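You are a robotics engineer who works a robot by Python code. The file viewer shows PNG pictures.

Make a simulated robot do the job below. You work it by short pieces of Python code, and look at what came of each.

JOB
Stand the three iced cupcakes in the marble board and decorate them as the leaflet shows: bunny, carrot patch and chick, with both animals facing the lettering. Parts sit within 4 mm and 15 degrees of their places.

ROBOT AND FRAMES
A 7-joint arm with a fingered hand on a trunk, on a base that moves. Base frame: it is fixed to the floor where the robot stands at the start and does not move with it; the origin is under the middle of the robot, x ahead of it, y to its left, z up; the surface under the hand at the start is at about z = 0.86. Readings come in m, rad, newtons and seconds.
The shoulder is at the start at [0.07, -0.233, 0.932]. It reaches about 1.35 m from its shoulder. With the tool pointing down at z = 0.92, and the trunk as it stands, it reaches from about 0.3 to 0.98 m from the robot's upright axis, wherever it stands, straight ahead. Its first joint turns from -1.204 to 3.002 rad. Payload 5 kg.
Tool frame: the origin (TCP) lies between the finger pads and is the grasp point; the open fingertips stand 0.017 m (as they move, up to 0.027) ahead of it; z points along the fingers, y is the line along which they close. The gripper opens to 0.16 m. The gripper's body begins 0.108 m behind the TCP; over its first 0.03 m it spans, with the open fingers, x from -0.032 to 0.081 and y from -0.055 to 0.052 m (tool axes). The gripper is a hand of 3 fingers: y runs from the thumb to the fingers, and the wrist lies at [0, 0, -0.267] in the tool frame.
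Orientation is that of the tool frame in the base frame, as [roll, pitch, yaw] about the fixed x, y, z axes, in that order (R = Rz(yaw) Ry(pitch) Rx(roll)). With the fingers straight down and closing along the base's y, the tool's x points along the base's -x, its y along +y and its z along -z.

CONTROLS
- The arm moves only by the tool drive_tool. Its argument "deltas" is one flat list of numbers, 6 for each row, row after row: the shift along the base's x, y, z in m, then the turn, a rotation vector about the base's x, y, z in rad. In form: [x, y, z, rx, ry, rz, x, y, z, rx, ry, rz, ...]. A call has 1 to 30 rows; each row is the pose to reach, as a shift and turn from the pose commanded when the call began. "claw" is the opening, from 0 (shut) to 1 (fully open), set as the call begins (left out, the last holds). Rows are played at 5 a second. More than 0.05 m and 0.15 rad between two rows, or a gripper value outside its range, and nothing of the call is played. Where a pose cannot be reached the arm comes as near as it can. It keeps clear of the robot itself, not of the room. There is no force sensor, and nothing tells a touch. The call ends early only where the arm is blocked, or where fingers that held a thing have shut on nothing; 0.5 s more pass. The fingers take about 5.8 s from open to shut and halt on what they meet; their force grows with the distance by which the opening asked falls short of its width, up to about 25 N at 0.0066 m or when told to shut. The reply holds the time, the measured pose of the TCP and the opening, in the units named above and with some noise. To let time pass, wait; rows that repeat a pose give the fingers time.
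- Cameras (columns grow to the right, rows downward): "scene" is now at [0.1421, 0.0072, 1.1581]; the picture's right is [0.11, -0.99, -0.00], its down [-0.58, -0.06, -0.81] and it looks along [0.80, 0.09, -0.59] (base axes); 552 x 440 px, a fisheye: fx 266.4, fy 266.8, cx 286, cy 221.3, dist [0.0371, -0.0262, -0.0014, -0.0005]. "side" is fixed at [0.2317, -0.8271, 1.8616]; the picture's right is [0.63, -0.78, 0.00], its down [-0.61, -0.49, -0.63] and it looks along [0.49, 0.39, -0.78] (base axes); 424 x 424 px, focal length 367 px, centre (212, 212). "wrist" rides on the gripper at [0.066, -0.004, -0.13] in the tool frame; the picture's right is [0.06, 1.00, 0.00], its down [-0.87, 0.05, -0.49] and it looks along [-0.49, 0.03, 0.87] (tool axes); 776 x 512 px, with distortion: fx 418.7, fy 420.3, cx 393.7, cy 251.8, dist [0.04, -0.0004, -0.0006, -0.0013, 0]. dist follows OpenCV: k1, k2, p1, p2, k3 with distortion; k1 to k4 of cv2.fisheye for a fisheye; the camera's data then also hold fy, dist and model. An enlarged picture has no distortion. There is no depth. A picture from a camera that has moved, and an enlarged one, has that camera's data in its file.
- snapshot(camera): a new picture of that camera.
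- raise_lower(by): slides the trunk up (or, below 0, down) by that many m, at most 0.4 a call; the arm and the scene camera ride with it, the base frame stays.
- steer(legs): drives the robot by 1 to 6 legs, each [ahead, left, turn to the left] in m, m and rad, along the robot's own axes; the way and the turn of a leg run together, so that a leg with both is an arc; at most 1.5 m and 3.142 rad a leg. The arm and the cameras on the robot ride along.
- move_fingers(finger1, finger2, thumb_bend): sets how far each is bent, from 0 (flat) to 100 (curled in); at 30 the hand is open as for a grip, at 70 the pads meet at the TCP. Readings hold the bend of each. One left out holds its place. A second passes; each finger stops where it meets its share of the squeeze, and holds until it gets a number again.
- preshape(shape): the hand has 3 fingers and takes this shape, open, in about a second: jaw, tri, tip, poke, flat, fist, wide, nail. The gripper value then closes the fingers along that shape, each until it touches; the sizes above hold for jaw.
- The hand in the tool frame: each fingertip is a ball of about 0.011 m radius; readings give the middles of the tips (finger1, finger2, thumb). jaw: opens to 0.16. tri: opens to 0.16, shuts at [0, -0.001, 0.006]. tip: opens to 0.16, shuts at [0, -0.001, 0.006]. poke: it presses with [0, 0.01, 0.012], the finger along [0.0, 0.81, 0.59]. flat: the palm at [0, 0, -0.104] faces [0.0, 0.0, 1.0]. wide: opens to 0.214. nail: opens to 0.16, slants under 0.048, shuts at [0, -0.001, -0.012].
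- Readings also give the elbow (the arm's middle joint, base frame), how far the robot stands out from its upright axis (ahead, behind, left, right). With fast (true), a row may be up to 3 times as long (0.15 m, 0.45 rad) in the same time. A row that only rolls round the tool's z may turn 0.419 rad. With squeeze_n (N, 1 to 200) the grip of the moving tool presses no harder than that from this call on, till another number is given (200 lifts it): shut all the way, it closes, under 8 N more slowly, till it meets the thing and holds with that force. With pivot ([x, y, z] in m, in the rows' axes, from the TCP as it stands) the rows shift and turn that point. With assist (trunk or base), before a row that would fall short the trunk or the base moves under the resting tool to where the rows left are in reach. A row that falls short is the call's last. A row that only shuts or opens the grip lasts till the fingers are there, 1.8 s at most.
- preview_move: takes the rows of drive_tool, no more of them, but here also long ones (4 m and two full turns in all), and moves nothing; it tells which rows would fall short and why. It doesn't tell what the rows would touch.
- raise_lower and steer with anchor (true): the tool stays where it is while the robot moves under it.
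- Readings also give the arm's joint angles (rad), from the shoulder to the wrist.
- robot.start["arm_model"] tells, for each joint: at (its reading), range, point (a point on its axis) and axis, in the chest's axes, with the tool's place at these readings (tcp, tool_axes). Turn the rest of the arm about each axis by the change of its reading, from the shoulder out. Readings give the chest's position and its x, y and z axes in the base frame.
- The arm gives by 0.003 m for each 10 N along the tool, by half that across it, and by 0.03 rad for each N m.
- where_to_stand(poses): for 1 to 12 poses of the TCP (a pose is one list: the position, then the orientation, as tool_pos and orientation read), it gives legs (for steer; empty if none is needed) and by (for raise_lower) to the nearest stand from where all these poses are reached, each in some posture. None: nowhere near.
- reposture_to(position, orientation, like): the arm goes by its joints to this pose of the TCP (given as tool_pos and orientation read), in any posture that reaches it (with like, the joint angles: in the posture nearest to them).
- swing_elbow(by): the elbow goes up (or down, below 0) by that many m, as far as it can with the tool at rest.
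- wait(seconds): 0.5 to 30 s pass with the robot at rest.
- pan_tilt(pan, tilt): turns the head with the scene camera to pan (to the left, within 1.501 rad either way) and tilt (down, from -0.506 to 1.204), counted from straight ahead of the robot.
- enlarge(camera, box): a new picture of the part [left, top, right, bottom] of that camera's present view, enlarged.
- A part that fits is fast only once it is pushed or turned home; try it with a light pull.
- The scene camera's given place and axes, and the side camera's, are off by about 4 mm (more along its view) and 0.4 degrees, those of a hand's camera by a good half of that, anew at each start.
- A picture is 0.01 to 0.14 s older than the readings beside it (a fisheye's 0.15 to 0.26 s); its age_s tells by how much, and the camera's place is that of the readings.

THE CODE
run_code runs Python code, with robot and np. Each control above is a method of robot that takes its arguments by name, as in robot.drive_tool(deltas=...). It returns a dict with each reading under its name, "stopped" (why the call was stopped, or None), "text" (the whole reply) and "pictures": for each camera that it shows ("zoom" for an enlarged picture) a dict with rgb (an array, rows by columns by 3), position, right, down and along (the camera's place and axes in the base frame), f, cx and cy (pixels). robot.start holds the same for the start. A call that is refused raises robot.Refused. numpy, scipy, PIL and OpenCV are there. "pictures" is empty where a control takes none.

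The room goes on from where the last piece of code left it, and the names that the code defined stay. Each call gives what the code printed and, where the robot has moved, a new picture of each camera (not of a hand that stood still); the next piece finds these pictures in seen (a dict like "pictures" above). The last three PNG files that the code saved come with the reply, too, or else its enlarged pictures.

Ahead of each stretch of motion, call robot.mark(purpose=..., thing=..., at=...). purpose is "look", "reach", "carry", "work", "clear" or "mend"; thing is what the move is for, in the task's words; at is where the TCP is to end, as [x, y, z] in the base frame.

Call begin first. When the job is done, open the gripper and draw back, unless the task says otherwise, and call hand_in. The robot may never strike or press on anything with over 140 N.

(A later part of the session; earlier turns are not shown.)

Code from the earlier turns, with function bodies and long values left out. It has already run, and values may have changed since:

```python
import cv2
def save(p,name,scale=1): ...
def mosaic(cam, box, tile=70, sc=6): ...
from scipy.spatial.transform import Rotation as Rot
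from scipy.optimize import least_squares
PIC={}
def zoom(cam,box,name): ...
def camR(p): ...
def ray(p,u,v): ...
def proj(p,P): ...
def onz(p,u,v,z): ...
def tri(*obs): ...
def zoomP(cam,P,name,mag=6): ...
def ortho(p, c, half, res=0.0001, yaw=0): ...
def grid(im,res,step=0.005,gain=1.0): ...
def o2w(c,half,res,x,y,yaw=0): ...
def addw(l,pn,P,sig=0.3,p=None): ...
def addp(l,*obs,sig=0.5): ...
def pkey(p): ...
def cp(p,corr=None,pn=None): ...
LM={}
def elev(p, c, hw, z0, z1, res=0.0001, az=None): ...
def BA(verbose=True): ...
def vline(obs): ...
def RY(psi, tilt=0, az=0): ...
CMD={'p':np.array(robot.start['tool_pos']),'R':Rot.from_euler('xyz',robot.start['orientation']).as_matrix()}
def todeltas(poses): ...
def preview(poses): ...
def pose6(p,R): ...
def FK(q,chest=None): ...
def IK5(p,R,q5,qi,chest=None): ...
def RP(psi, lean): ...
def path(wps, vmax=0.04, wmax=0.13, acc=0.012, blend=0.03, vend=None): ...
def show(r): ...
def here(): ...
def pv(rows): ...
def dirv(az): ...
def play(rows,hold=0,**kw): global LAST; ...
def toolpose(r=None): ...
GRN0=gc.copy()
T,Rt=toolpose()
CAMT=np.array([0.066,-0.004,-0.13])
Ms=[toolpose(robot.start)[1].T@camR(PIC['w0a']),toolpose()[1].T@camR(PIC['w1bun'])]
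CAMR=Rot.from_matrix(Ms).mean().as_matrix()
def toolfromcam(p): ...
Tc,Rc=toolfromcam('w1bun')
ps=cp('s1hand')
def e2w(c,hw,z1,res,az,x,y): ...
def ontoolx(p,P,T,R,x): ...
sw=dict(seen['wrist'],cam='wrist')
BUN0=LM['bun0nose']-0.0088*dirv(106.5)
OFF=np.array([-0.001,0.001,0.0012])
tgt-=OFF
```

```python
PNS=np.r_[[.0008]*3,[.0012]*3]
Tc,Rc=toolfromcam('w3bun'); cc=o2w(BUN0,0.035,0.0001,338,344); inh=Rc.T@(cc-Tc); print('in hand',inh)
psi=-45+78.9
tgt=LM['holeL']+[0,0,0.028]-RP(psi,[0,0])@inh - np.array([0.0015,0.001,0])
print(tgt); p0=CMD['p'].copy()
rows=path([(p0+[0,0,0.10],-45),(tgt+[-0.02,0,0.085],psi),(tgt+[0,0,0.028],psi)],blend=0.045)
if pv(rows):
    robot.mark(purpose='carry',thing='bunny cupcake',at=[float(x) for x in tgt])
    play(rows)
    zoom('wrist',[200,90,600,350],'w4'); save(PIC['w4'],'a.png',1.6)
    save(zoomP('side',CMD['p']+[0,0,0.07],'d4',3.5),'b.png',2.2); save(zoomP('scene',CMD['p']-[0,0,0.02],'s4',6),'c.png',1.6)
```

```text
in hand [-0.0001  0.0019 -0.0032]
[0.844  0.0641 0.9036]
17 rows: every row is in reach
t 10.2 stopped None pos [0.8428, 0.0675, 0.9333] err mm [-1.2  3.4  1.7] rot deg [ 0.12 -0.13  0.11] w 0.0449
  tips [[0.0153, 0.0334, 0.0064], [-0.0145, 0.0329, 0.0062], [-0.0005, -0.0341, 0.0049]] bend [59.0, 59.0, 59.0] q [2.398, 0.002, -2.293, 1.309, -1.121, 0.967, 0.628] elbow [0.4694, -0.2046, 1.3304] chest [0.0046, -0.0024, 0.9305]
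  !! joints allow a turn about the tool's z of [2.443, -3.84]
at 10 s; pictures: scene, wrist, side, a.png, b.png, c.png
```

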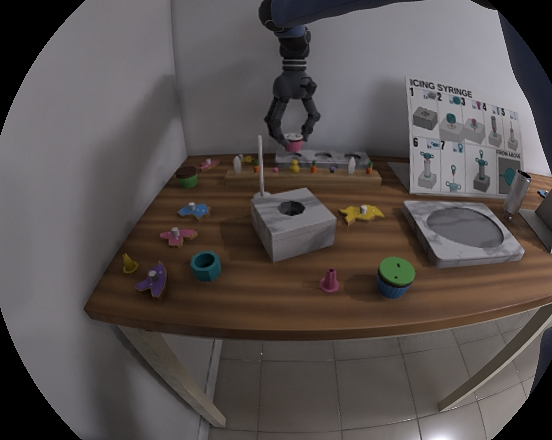

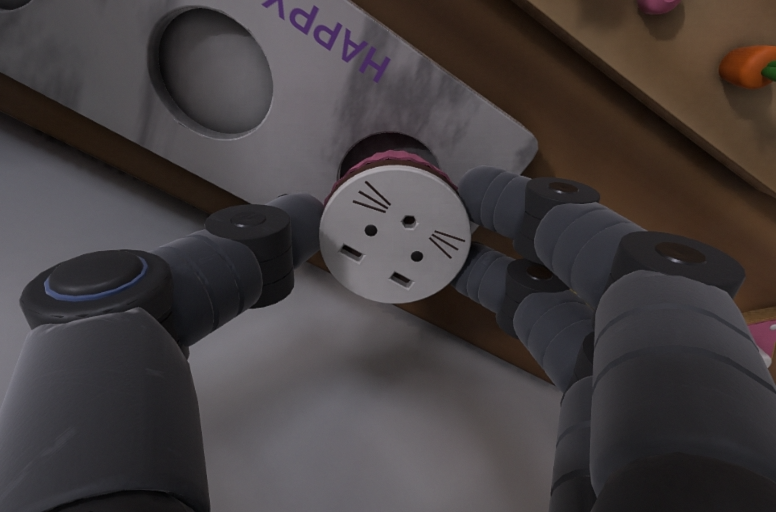

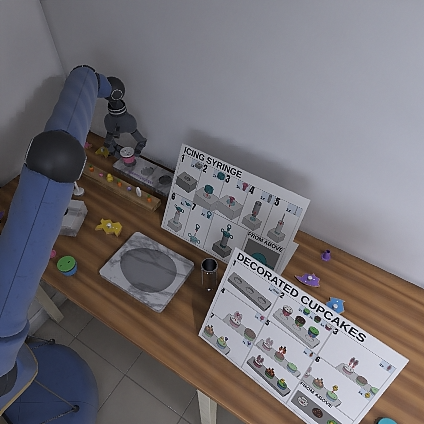

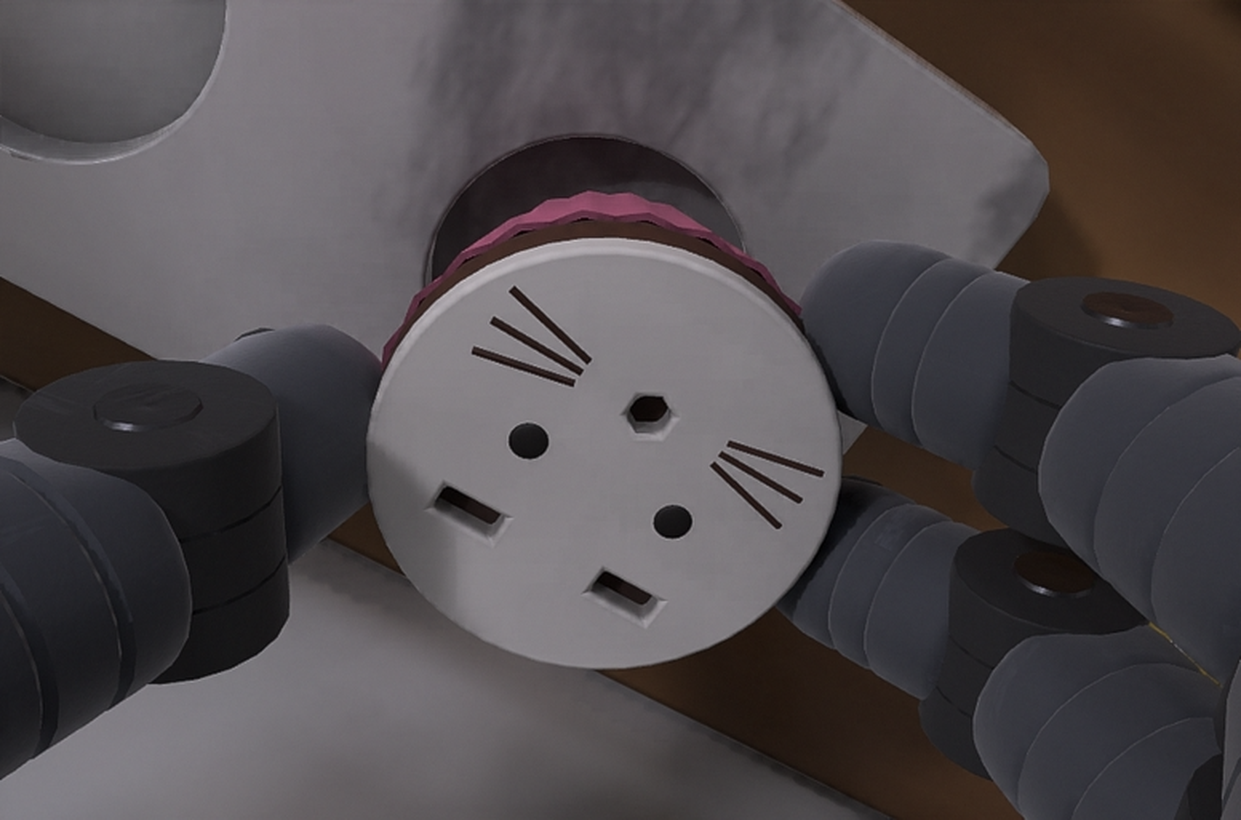

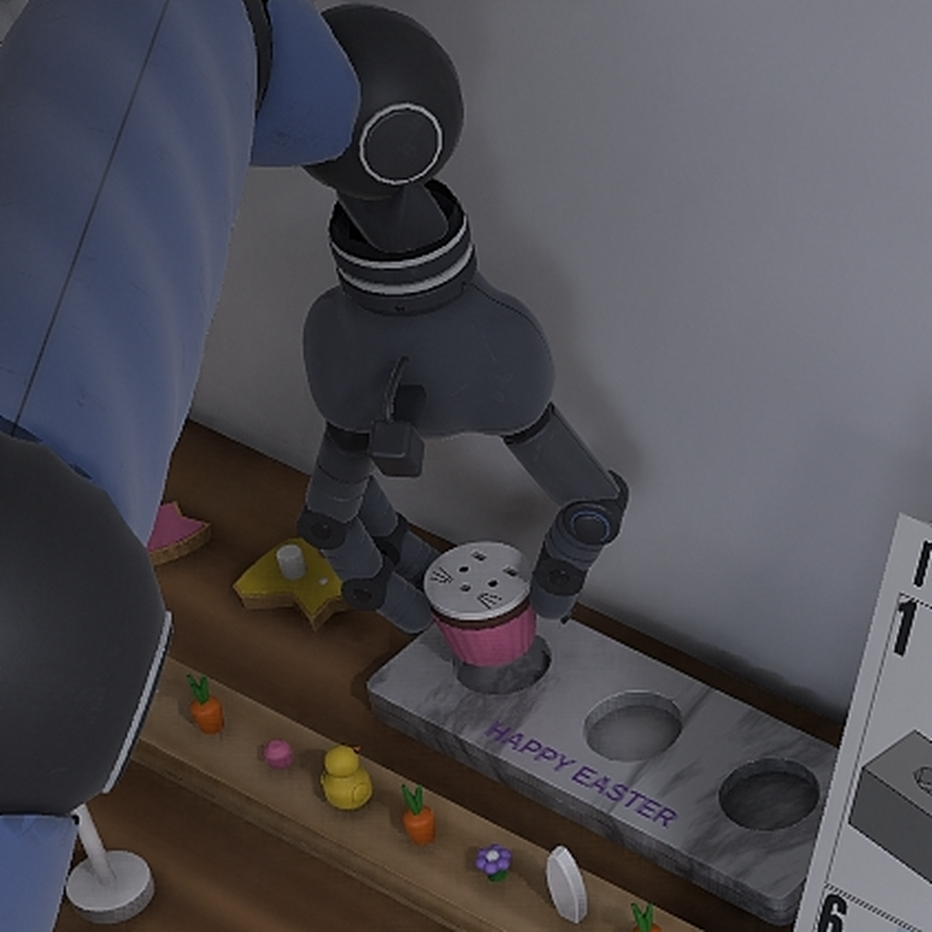

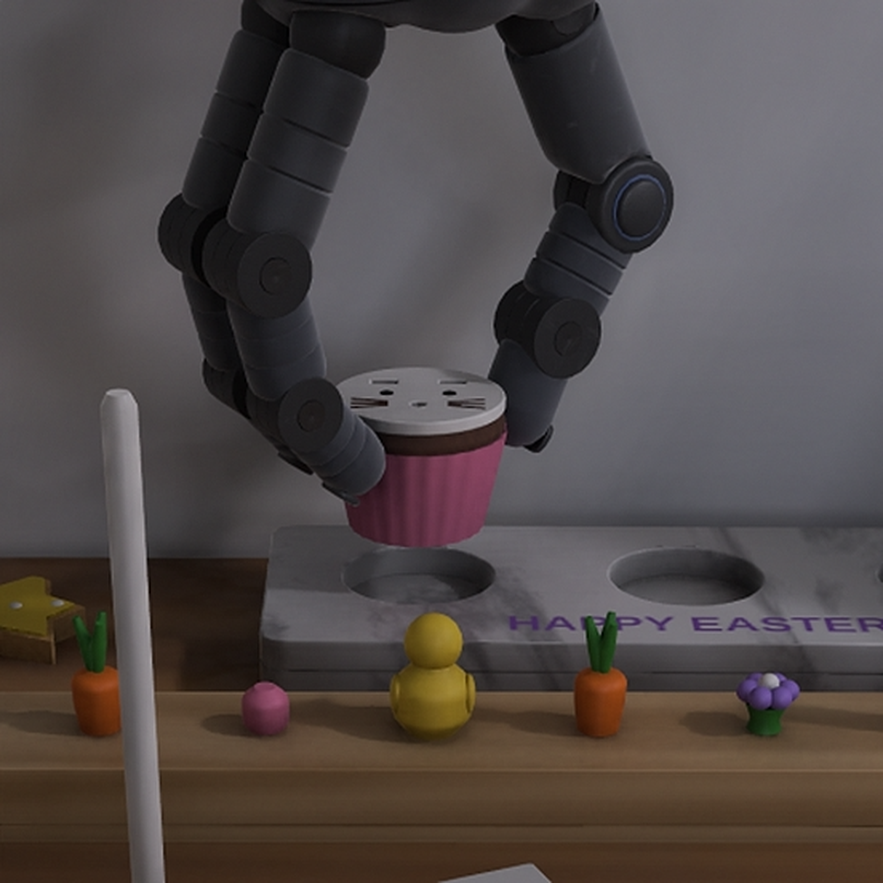

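```python
from scipy.ndimage import map_coordinates,gaussian_filter
def fitcirc(p,c,r,band=0.002,angs=None,sign=0,rfix=None,it=2):
    c=np.array(c,float); g=gaussian_filter(p['rgb'].astype(float),(0.8,0.8,0)); H,W=g.shape[:2]
    angs=np.radians(np.arange(0,360,2.)) if angs is None else np.radians(angs)
    for k in range(it):
        rr=np.linspace(r-band,r+band,81)
        P=np.stack([c[0]+np.outer(np.cos(angs),rr),c[1]+np.outer(np.sin(angs),rr),np.full((len(angs),81),c[2])],-1)
        uv=proj(p,P.reshape(-1,3)).reshape(len(angs),81,2)-0.5
        ok=(uv[...,0].min(1)>1)&(uv[...,0].max(1)<W-2)&(uv[...,1].min(1)>1)&(uv[...,1].max(1)<H-2)
        I=np.stack([map_coordinates(g[...,ch],[uv[...,1],uv[...,0]],order=3,mode='nearest') for ch in range(3)],-1)
        d=np.gradient(I,axis=1); m=np.linalg.norm(d,axis=2) if sign==0 else sign*d.sum(2)
        j=m.argmax(1); E=P[np.arange(len(angs)),j,:2][ok]
        f=lambda x:(np.linalg.norm(E-x[:2]*1e-3-c[:2],axis=1)-(rfix or r+x[2]*1e-3))*1e3
        x=np.zeros(3)
        for fs in (1,0.3,0.1): x=least_squares(f,x,loss='cauchy',f_scale=fs).x
        inl=np.mean(np.abs(f(x))<0.25)
        c[:2]+=x[:2]*1e-3; r=rfix or r+x[2]*1e-3; band=min(band,0.0008)
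    return c,r,inl
zoomP('wrist',LM['holeM'],'w4M',2.6)
cM,rM,i=fitcirc(cp('w4M'),LM['holeM'],0.0246,0.003); print(cM,rM,i)
cL,rL,i=fitcirc(cp('w4'),LM['holeL']+cM-LM['holeM'],rM,0.002,np.arange(140,290,2.),rfix=rM); print(cL,rL,i)
Tc,Rc=toolfromcam('w4'); print(Tc-CMD['p'])
cT,rT,i=fitcirc(cp('w4'),Tc+Rc@inh,0.0262,0.002,sign=-1); print(cT,rT,i)
for n in('w1bun','w2bun','w3bun'): print(n,fitcirc(cp(n),BUN0,0.0262,0.002,sign=-1),cp(n)['position'][2]-BUN0[2])
print(cp('w4')['position'][2]-cT[2])
save(np.vstack([np.hstack([grid(ortho(cp(n),np.r_[LM['holeL'][:2],zz],0.035,0.000125),0.000125,gain=1.5) for n in('w4','s4','d4')]) for zz in (cT[2],LM['holeL'][2])]),'a.png')
```

```text
[ 0.8518 -0.0186  0.8788] 0.02438914507168247 0.6944444444444444
[0.8438 0.0665 0.8788] 0.02438914507168247 0.7333333333333333
[-0.0016  0.0018  0.0016]
[0.841  0.0673 0.9364] 0.026486601494912096 0.7611111111111111
w1bun (array([ 0.4826, -0.1003,  0.8971]), np.float64(0.026576142753844328), np.float64(0.9555555555555556)) 0.19991602888972893
w2bun (array([ 0.4828, -0.1002,  0.8971]), np.float64(0.02671460138195598), np.float64(0.7222222222222222)) 0.12982255039280488
w3bun (array([ 0.4831, -0.099 ,  0.8971]), np.float64(0.026480882111219035), np.float64(0.7666666666666667)) 0.12792495298108741
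0.12769373392088845
at 10 s; pictures: a.png
```

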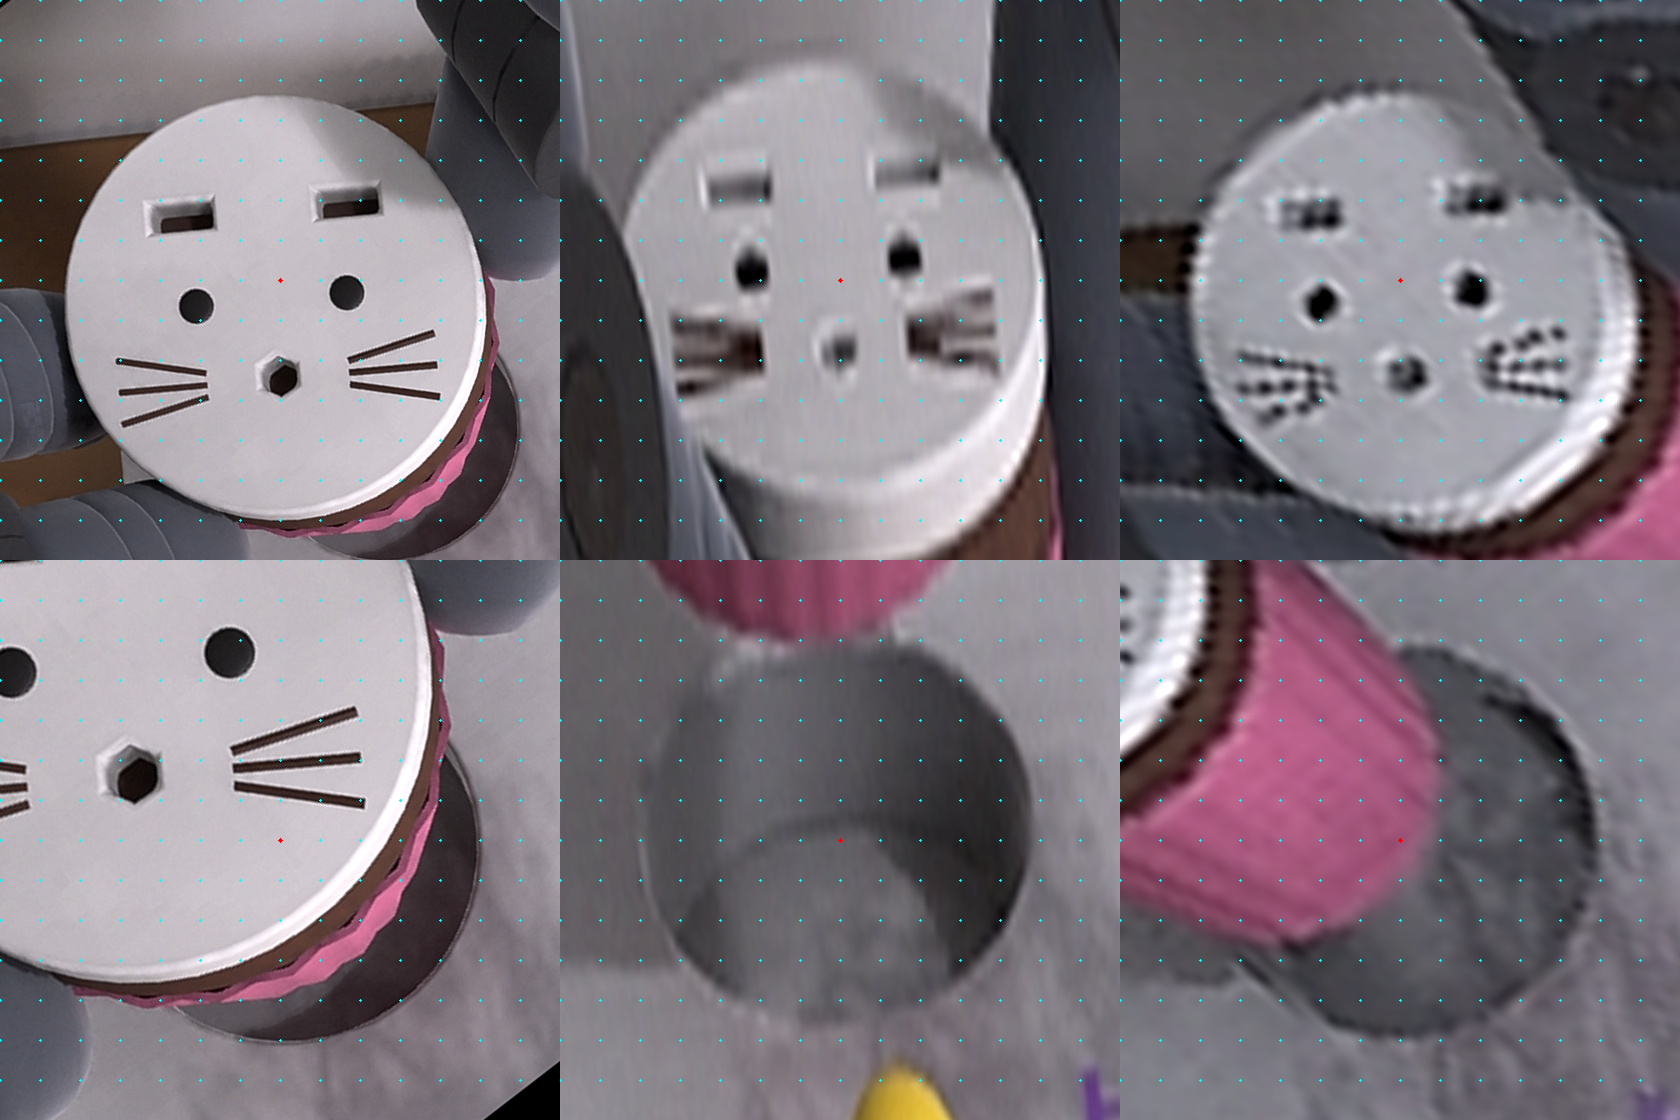

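```python
cz=np.r_[LM['holeL'][:2],cT[2]]
for n,e1,e2 in (('w4',(196,306),(346.5,292.5)),('s4',(192,270),(344,257)),('d4',(201,302),(352,290))):
    addw('bunH1',n,o2w(cz,0.035,0.000125,*e1),0.25,cp(n)); addw('bunH2',n,o2w(cz,0.035,0.000125,*e2),0.25,cp(n))
addw('holeM','w4M',cM,0.15,cp('w4M')); addw('holeL','w4',cL,0.2,cp('w4'))
for k in 'LM':
    c,r_,i=fitcirc(cp('s4'),LM['hole'+k],0.0244,0.003,rfix=0.0244); print(k,c,i); addw('hole'+k,'s4',c,0.3,cp('s4'))
zoomP('wrist',LM['nose'],'w4nose',4)
tgt=CMD['p']+[0.0028,-0.0008,-0.0305]
robot.mark(purpose='carry',thing='bunny cupcake',at=[float(x) for x in tgt])
play(path([(tgt+[0,0,0.018],),(tgt,)],vmax=0.008,acc=0.003,blend=0.005))
zoom('wrist',[200,90,600,350],'w5'); zoomP('wrist',LM['holeM'],'w5M',2.2)
zoomP('side',CMD['p']-[0,0,0.01],'d5',6); zoomP('scene',CMD['p']-[0,0.02,0.01],'s5',6)
Tc,Rc=toolfromcam('w5'); print(Tc-CMD['p'])
print(fitcirc(cp('w5M'),LM['holeM'],0.0244,0.003)); print(fitcirc(cp('w5'),Tc+Rc@inh,0.0262,0.002,sign=-1))
save(PIC['w5'],'a.png',1.6); save(np.hstack([cv2.resize(PIC[n]['rgb'],(800,800),interpolation=cv2.INTER_CUBIC) for n in('s5','d5')]),'b.png')
```

```text
L [0.8459 0.067  0.8788] 0.36666666666666664
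M [ 0.8541 -0.0178  0.8788] 0.5333333333333333
t 11.7 stopped None pos [0.8455, 0.0655, 0.9075] err mm [-1.3  2.2  6.4] rot deg [ 0.17 -0.09 -0.  ] w 0.045
  tips [[0.0153, 0.0334, 0.0064], [-0.0145, 0.0329, 0.0062], [0.0004, -0.0334, 0.0052]] bend [59.0, 59.0, 59.0] q [2.365, 0.016, -2.279, 1.33, -1.108, 0.92, 0.651] elbow [0.4818, -0.212, 1.3143] chest [0.0044, -0.0009, 0.9313]
  !! joints allow a turn about the tool's z of [2.443, -3.84]
[-0.0004  0.0022  0.0055]
(array([ 0.8529, -0.0179,  0.8788]), np.float64(0.02439955135971047), np.float64(0.6666666666666666))
(array([0.8451, 0.067 , 0.9099]), np.float64(0.026628292378988092), np.float64(0.7666666666666667))
at 12 s; pictures: scene, wrist, side, a.png, b.png
```

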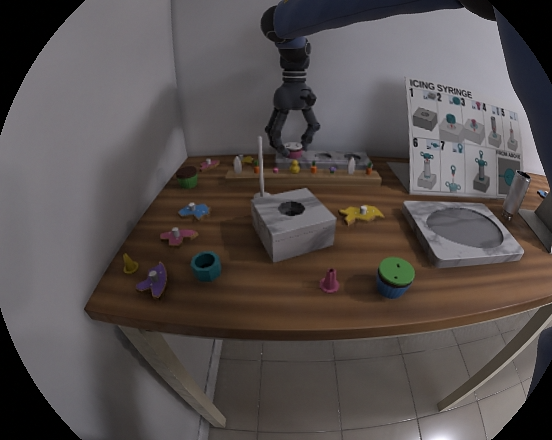

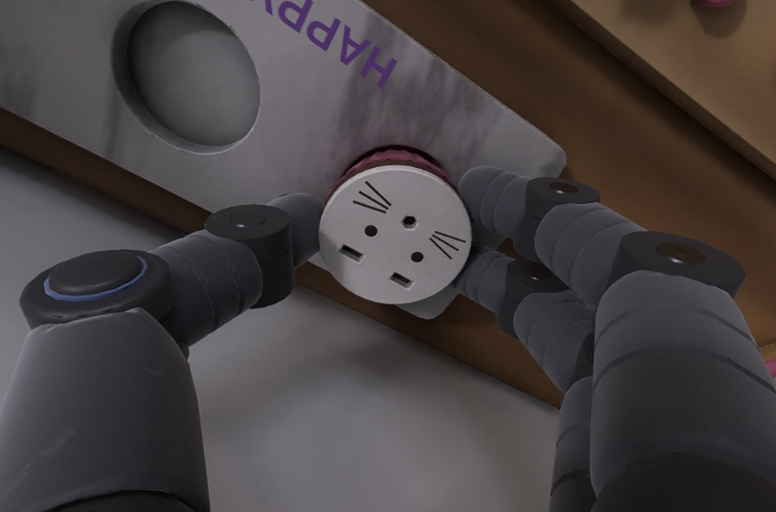

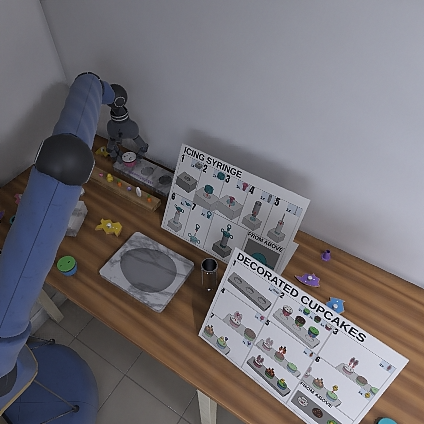

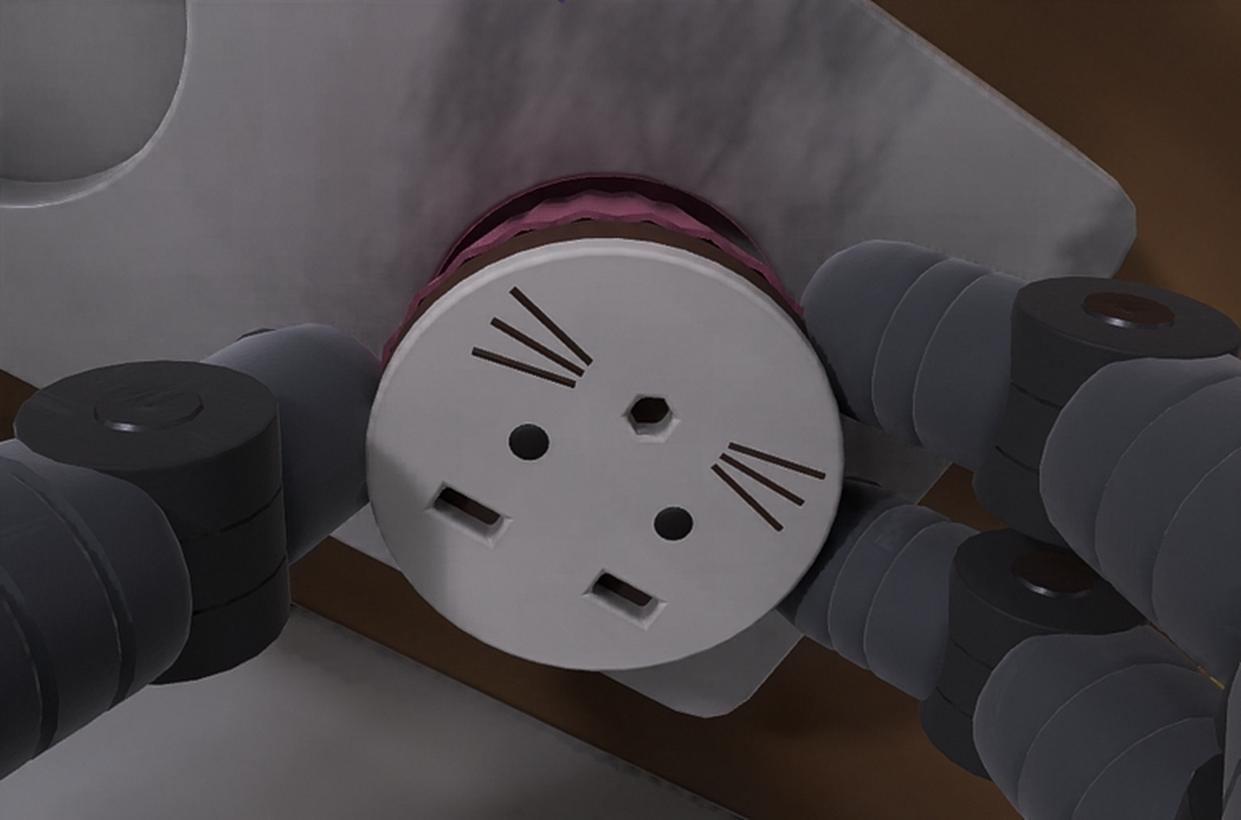

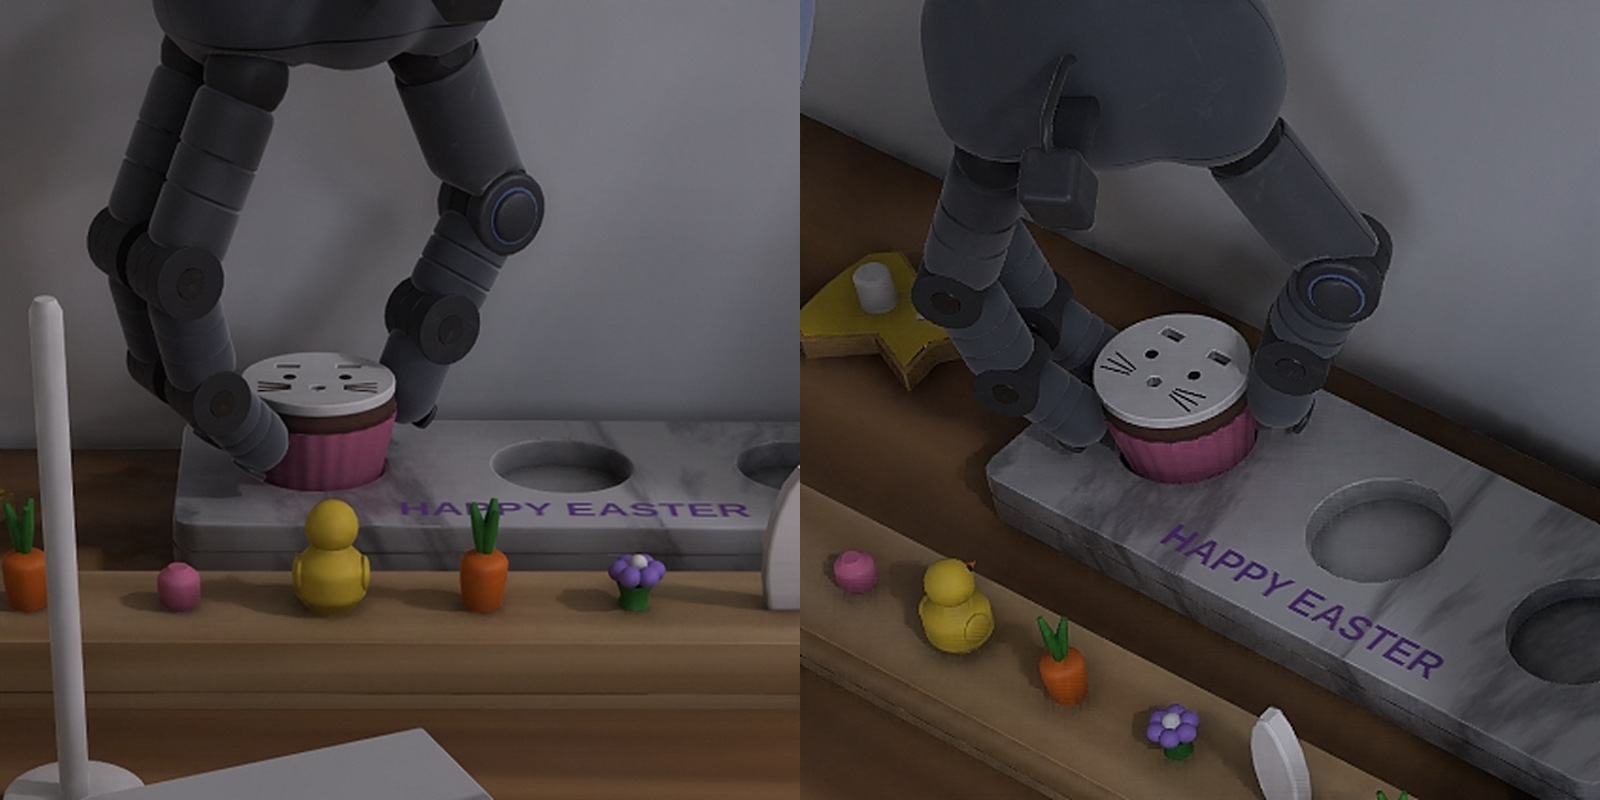

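```python
cM,rM,_=fitcirc(cp('w5M'),LM['holeM'],0.0244,0.003)
def drawc(im,p,c,r,col=(255,0,0),s=1,n=72):
    a=np.linspace(0,2*np.pi,n,endpoint=False); uv=proj(p,np.c_[c[0]+r*np.cos(a),c[1]+r*np.sin(a),np.full(n,c[2])])*s
    for u,v in uv: cv2.circle(im,(int(u),int(v)),1,col,-1)
def big(n,s=2,gain=1.5): return np.clip(cv2.resize(PIC[n]['rgb'],None,fx=s,fy=s,interpolation=cv2.INTER_CUBIC).astype(float)*gain,0,255).astype(np.uint8)
im=big('w5M'); drawc(im,cp('w5M'),cM,rM,(0,255,0),2)
drawc(im,cp('w5M'),cM-[0,0,0.008],rM,(255,0,0),2);drawc(im,cp('w5M'),cM-[0,0,0.010],rM,(0,0,255),2); save(im,'a.png')
g0,rg,i=fitcirc(cp('w1grn'),np.r_[GRN0[:2],LM['grn0slot'][2]],0.0264,0.003,np.arange(200,400,2.)); print(g0,rg,i)
im=big('s0grn',2,2); drawc(im,cp('s0grn'),g0,0.026,(255,255,0),2); drawc(im,cp('s0grn'),g0-[0,0,0.038],0.0215,(255,0,0),2); drawc(im,cp('s0grn'),g0-[0,0,0.041],0.0215,(0,255,0),2); save(im,'b.png')
im=big('d0grn',2.5,2); drawc(im,cp('d0grn'),g0,0.026,(255,255,0),2.5); drawc(im,cp('d0grn'),g0-[0,0,0.038],0.0215,(255,0,0),2.5); drawc(im,cp('d0grn'),g0-[0,0,0.041],0.0215,(0,255,0),2.5); save(im[300:800,300:800],'c.png',2)
print(tri((cp('s5'),290*552/800,377*552/800),(cp('d5'),351*424/800,354*424/800)),tri((cp('s5'),563*552/800,466*552/800),(cp('d5'),578*424/800,530*424/800)))
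```

```text
[ 0.4051 -0.1202  0.8971] 0.026620374719604784 1.0
(array([0.8449, 0.077 , 0.9093]), [0.1, 0.1]) (array([ 0.852 , -0.0179,  0.879 ]), [0.0, 0.0])
at 12 s; pictures: a.png, b.png, c.png
```

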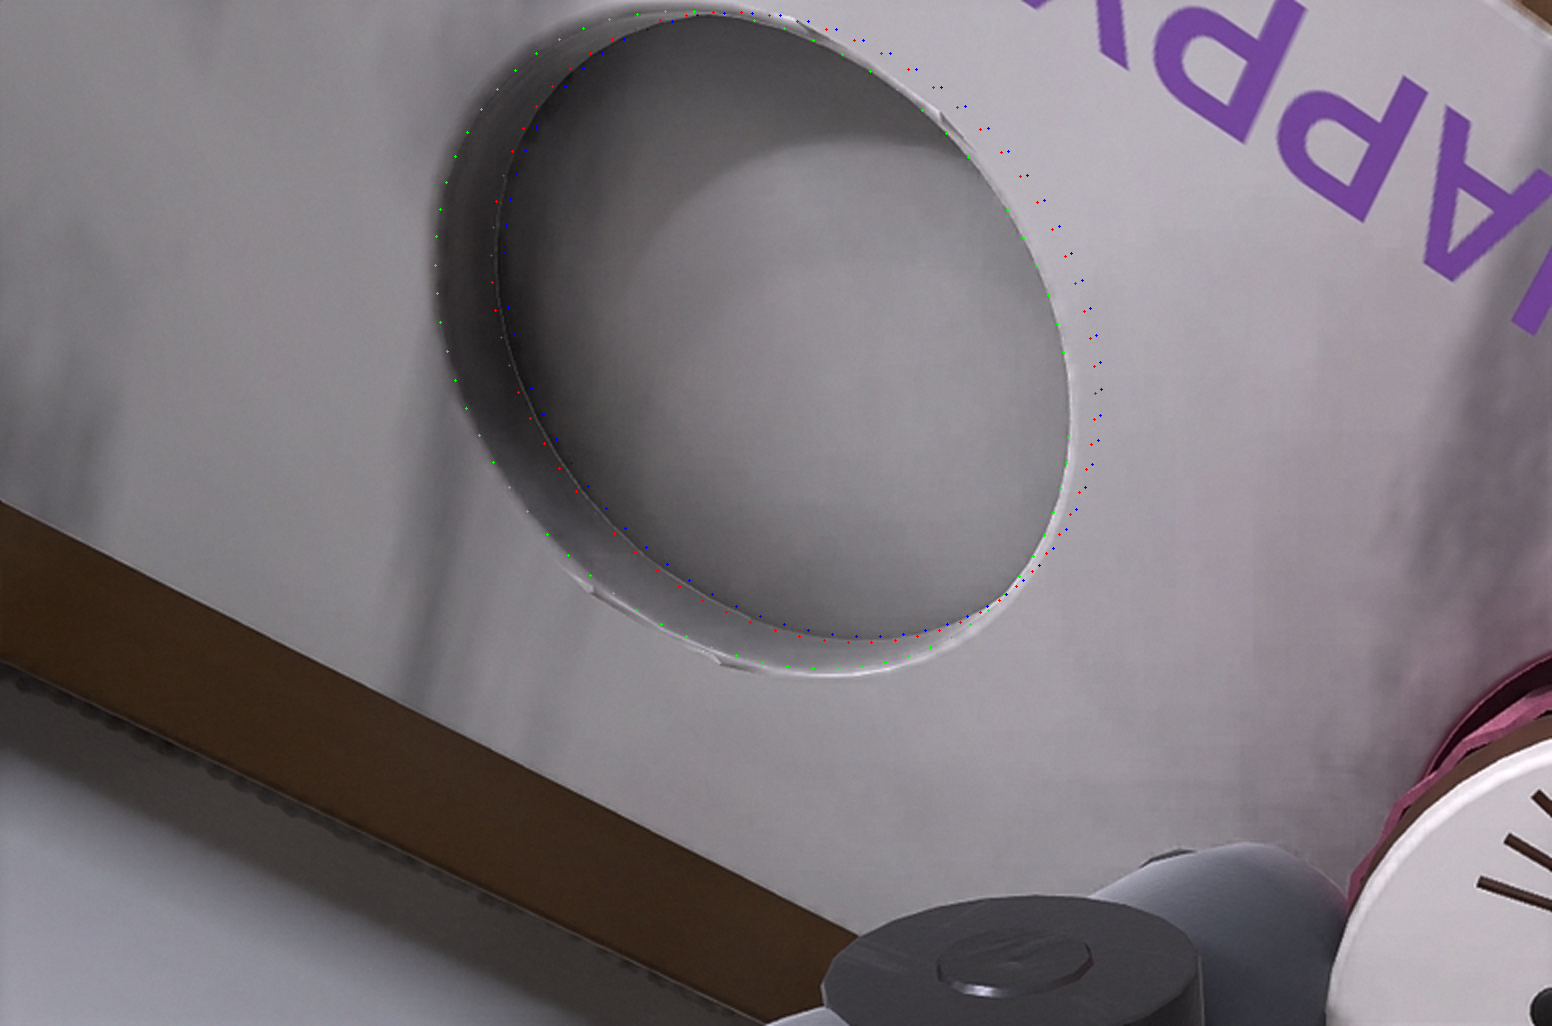

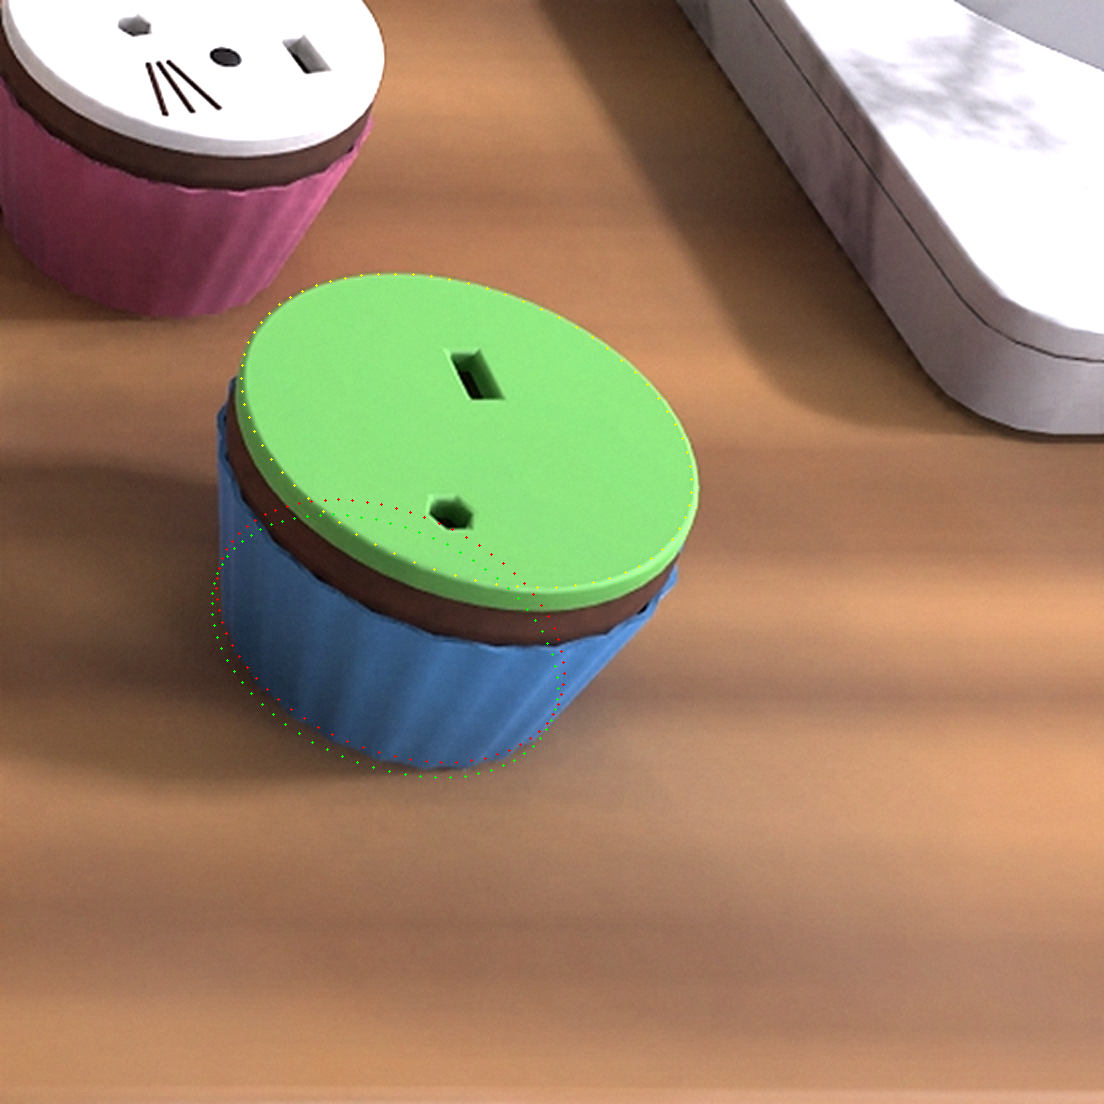

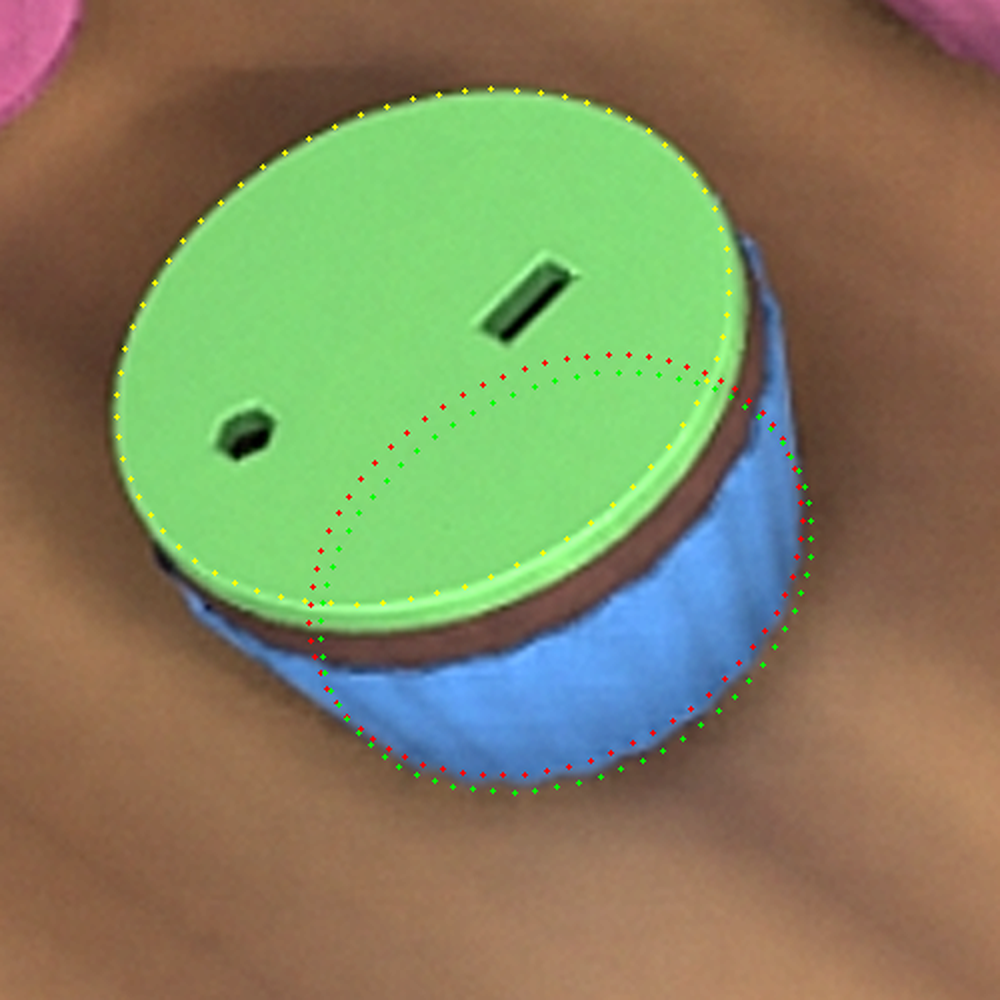

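```python
addw('holeM','w5M',cM,0.15,cp('w5M'))
BA(['brown','hole','bunH'])
BRN0=(LM['brown0h1']+LM['brown0h2']+LM['brown0h3'])/3
leanB=9*dirv(255)[:2]
p0=CMD['p'].copy()
tgt=BRN0-0.002*dirv(174.6)-np.array([-0.0005,0.002,0.001])+[0,0,-0.0015]
up=RP(84.6,leanB)@[0,0,-1]
wps=[(p0+[-0.005,0,0.085],33.9),(tgt+[0.01,-0.025,0.09],84.6,leanB),(tgt+[0,0,0.05],84.6,leanB)]
print(pv(np.vstack([path(wps,blend=0.04),np.r_[tgt,84.6,leanB]])))
```

```text
scene [ 1.2 -0.4  0.4] [0.24 0.04 0.01] sd [1.6 1.9 1.8] [0.11 0.13 0.1 ]
side [ 0.7  1.  -1.8] [0.14 0.07 0.21] sd [2.4 2.4 3.6] [0.11 0.1  0.11]
wrist [ 0.9 -1.1 -1.6] [ 0.02  0.09 -0.08] sd [1.  1.2 1.8] [0.13 0.12 0.12]
cost 27.05686468374991 n 67 pose noise rms [0.1209 0.2997 0.3863 0.2565 0.1156 0.2022]
brown0h1 [0.6997 0.3247 0.898 ] sd [1.  1.1 2.1] res [0.  0.1]
brown0h2 [0.6902 0.3013 0.898 ] sd [1.  1.  2.1] res [0.1 0.1]
brown0h3 [0.6749 0.3214 0.8979] sd [1.  1.1 2.1] res [0.1 0. ]
bunH1 [0.8414 0.0768 0.9374] sd [1.1 1.  2.1] res [0.1 0.2 0.2]
bunH2 [0.843  0.0581 0.9374] sd [1.1 1.  2.1] res [0.2 0.2 0.3]
holeL [0.8441 0.0666 0.8796] sd [1.1 1.  2.2] res [0.1 0.1 0.2 0.1 0.3]
holeM [ 0.8521 -0.0179  0.8796] sd [1.1 1.  2.2] res [0.1 0.  0.1 0.  0.2 0. ]
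holeR [ 0.86   -0.1024  0.8796] sd [1.2 1.2 2.2] res [0.1 0.1 0. ]
14 rows: every row is in reach
True
at 12 s; pictures: scene, wrist, side
```

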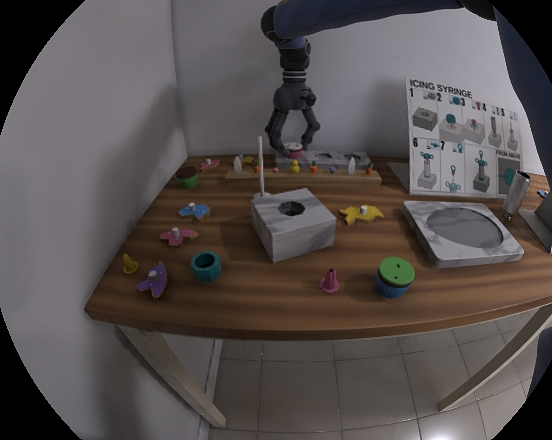

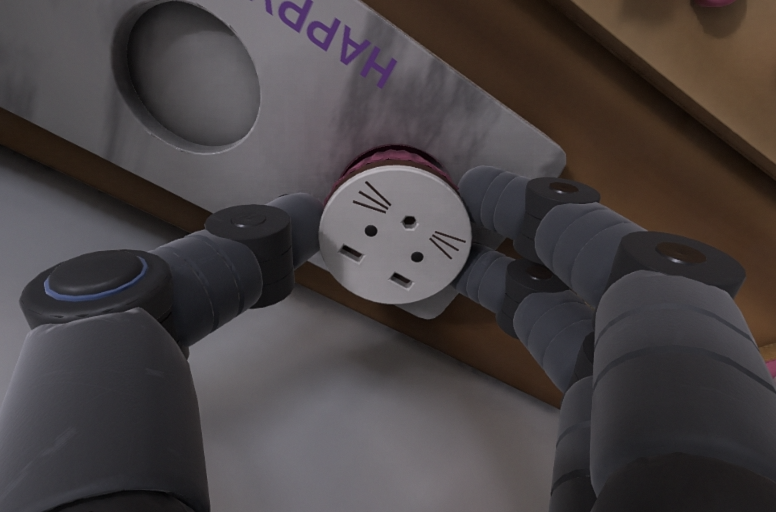

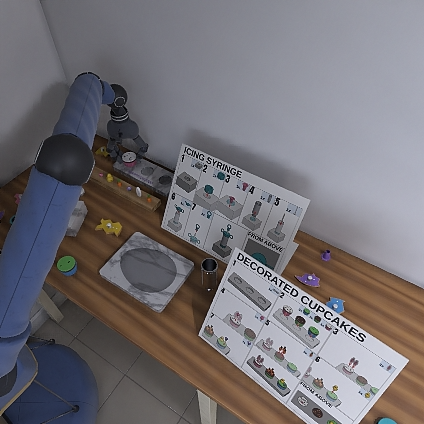

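```python
def fl(p): return [float(x) for x in p]
robot.mark(purpose='clear',thing='bunny cupcake',at=fl(p0+[0,0,0.06]))
play([here()+[0,0,0.003,0,0,0]],claw=0.068/0.16)
robot.mark(purpose='reach',thing='carrot patch cupcake',at=fl(tgt))
play(path(wps,blend=0.04))
zoomP('wrist',BRN0,'w6',3); print(toolfromcam('w6')[0]-CMD['p'])
save(grid(ortho(cp('w6'),BRN0,0.035,0.0001),0.0001,gain=2),'a.png')
save(zoomP('scene',CMD['p']+[0,0,0.12],'s6',2.5),'b.png',2)
zoomP('side',LM['holeL']+[0,0,0.03],'d6bun',7);zoomP('scene',LM['holeL']+[0,-0.02,0.03],'s6bun',7)
save(np.hstack([grid(ortho(cp(n),LM['holeL']+[0,0,0.030],0.035,0.0001),0.0001,gain=1.4) for n in('d6bun','s6bun')]),'c.png')
```

```text
t 12.4 stopped None pos [0.8463, 0.0652, 0.9057] err mm [-0.5  1.9  1.6] rot deg [ 0.17 -0.09  0.11] w 0.0505
  tips [[0.0151, 0.0363, 0.0066], [-0.0148, 0.0345, 0.0065], [0.0001, -0.0361, 0.005]] bend [57.0, 58.0, 58.0] q [2.363, 0.016, -2.281, 1.33, -1.108, 0.92, 0.649] elbow [0.4827, -0.2111, 1.3149] chest [0.0047, -0.0008, 0.9308]
  !! joints allow a turn about the tool's z of [2.443, -3.84]
t 15.4 stopped None pos [0.6903, 0.3171, 0.9474] err mm [-0.5  3.5  2. ] rot deg [ 0.23 -0.09 -0.07] w 0.068
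  tips [[0.0149, 0.0461, 0.0066], [-0.015, 0.0443, 0.0065], [-0.0009, -0.0455, 0.0047]] bend [53.0, 53.0, 53.0] q [2.461, -0.124, -2.03, 1.452, -0.852, 0.878, 0.314] elbow [0.4326, -0.13, 1.3517] chest [0.0045, 0.0, 0.9327]
  !! joints allow a turn about the tool's z of [2.967, -1.92]
[-0.0005  0.0025  0.0012]
at 15 s; pictures: scene, wrist, side, a.png, b.png, c.png
```

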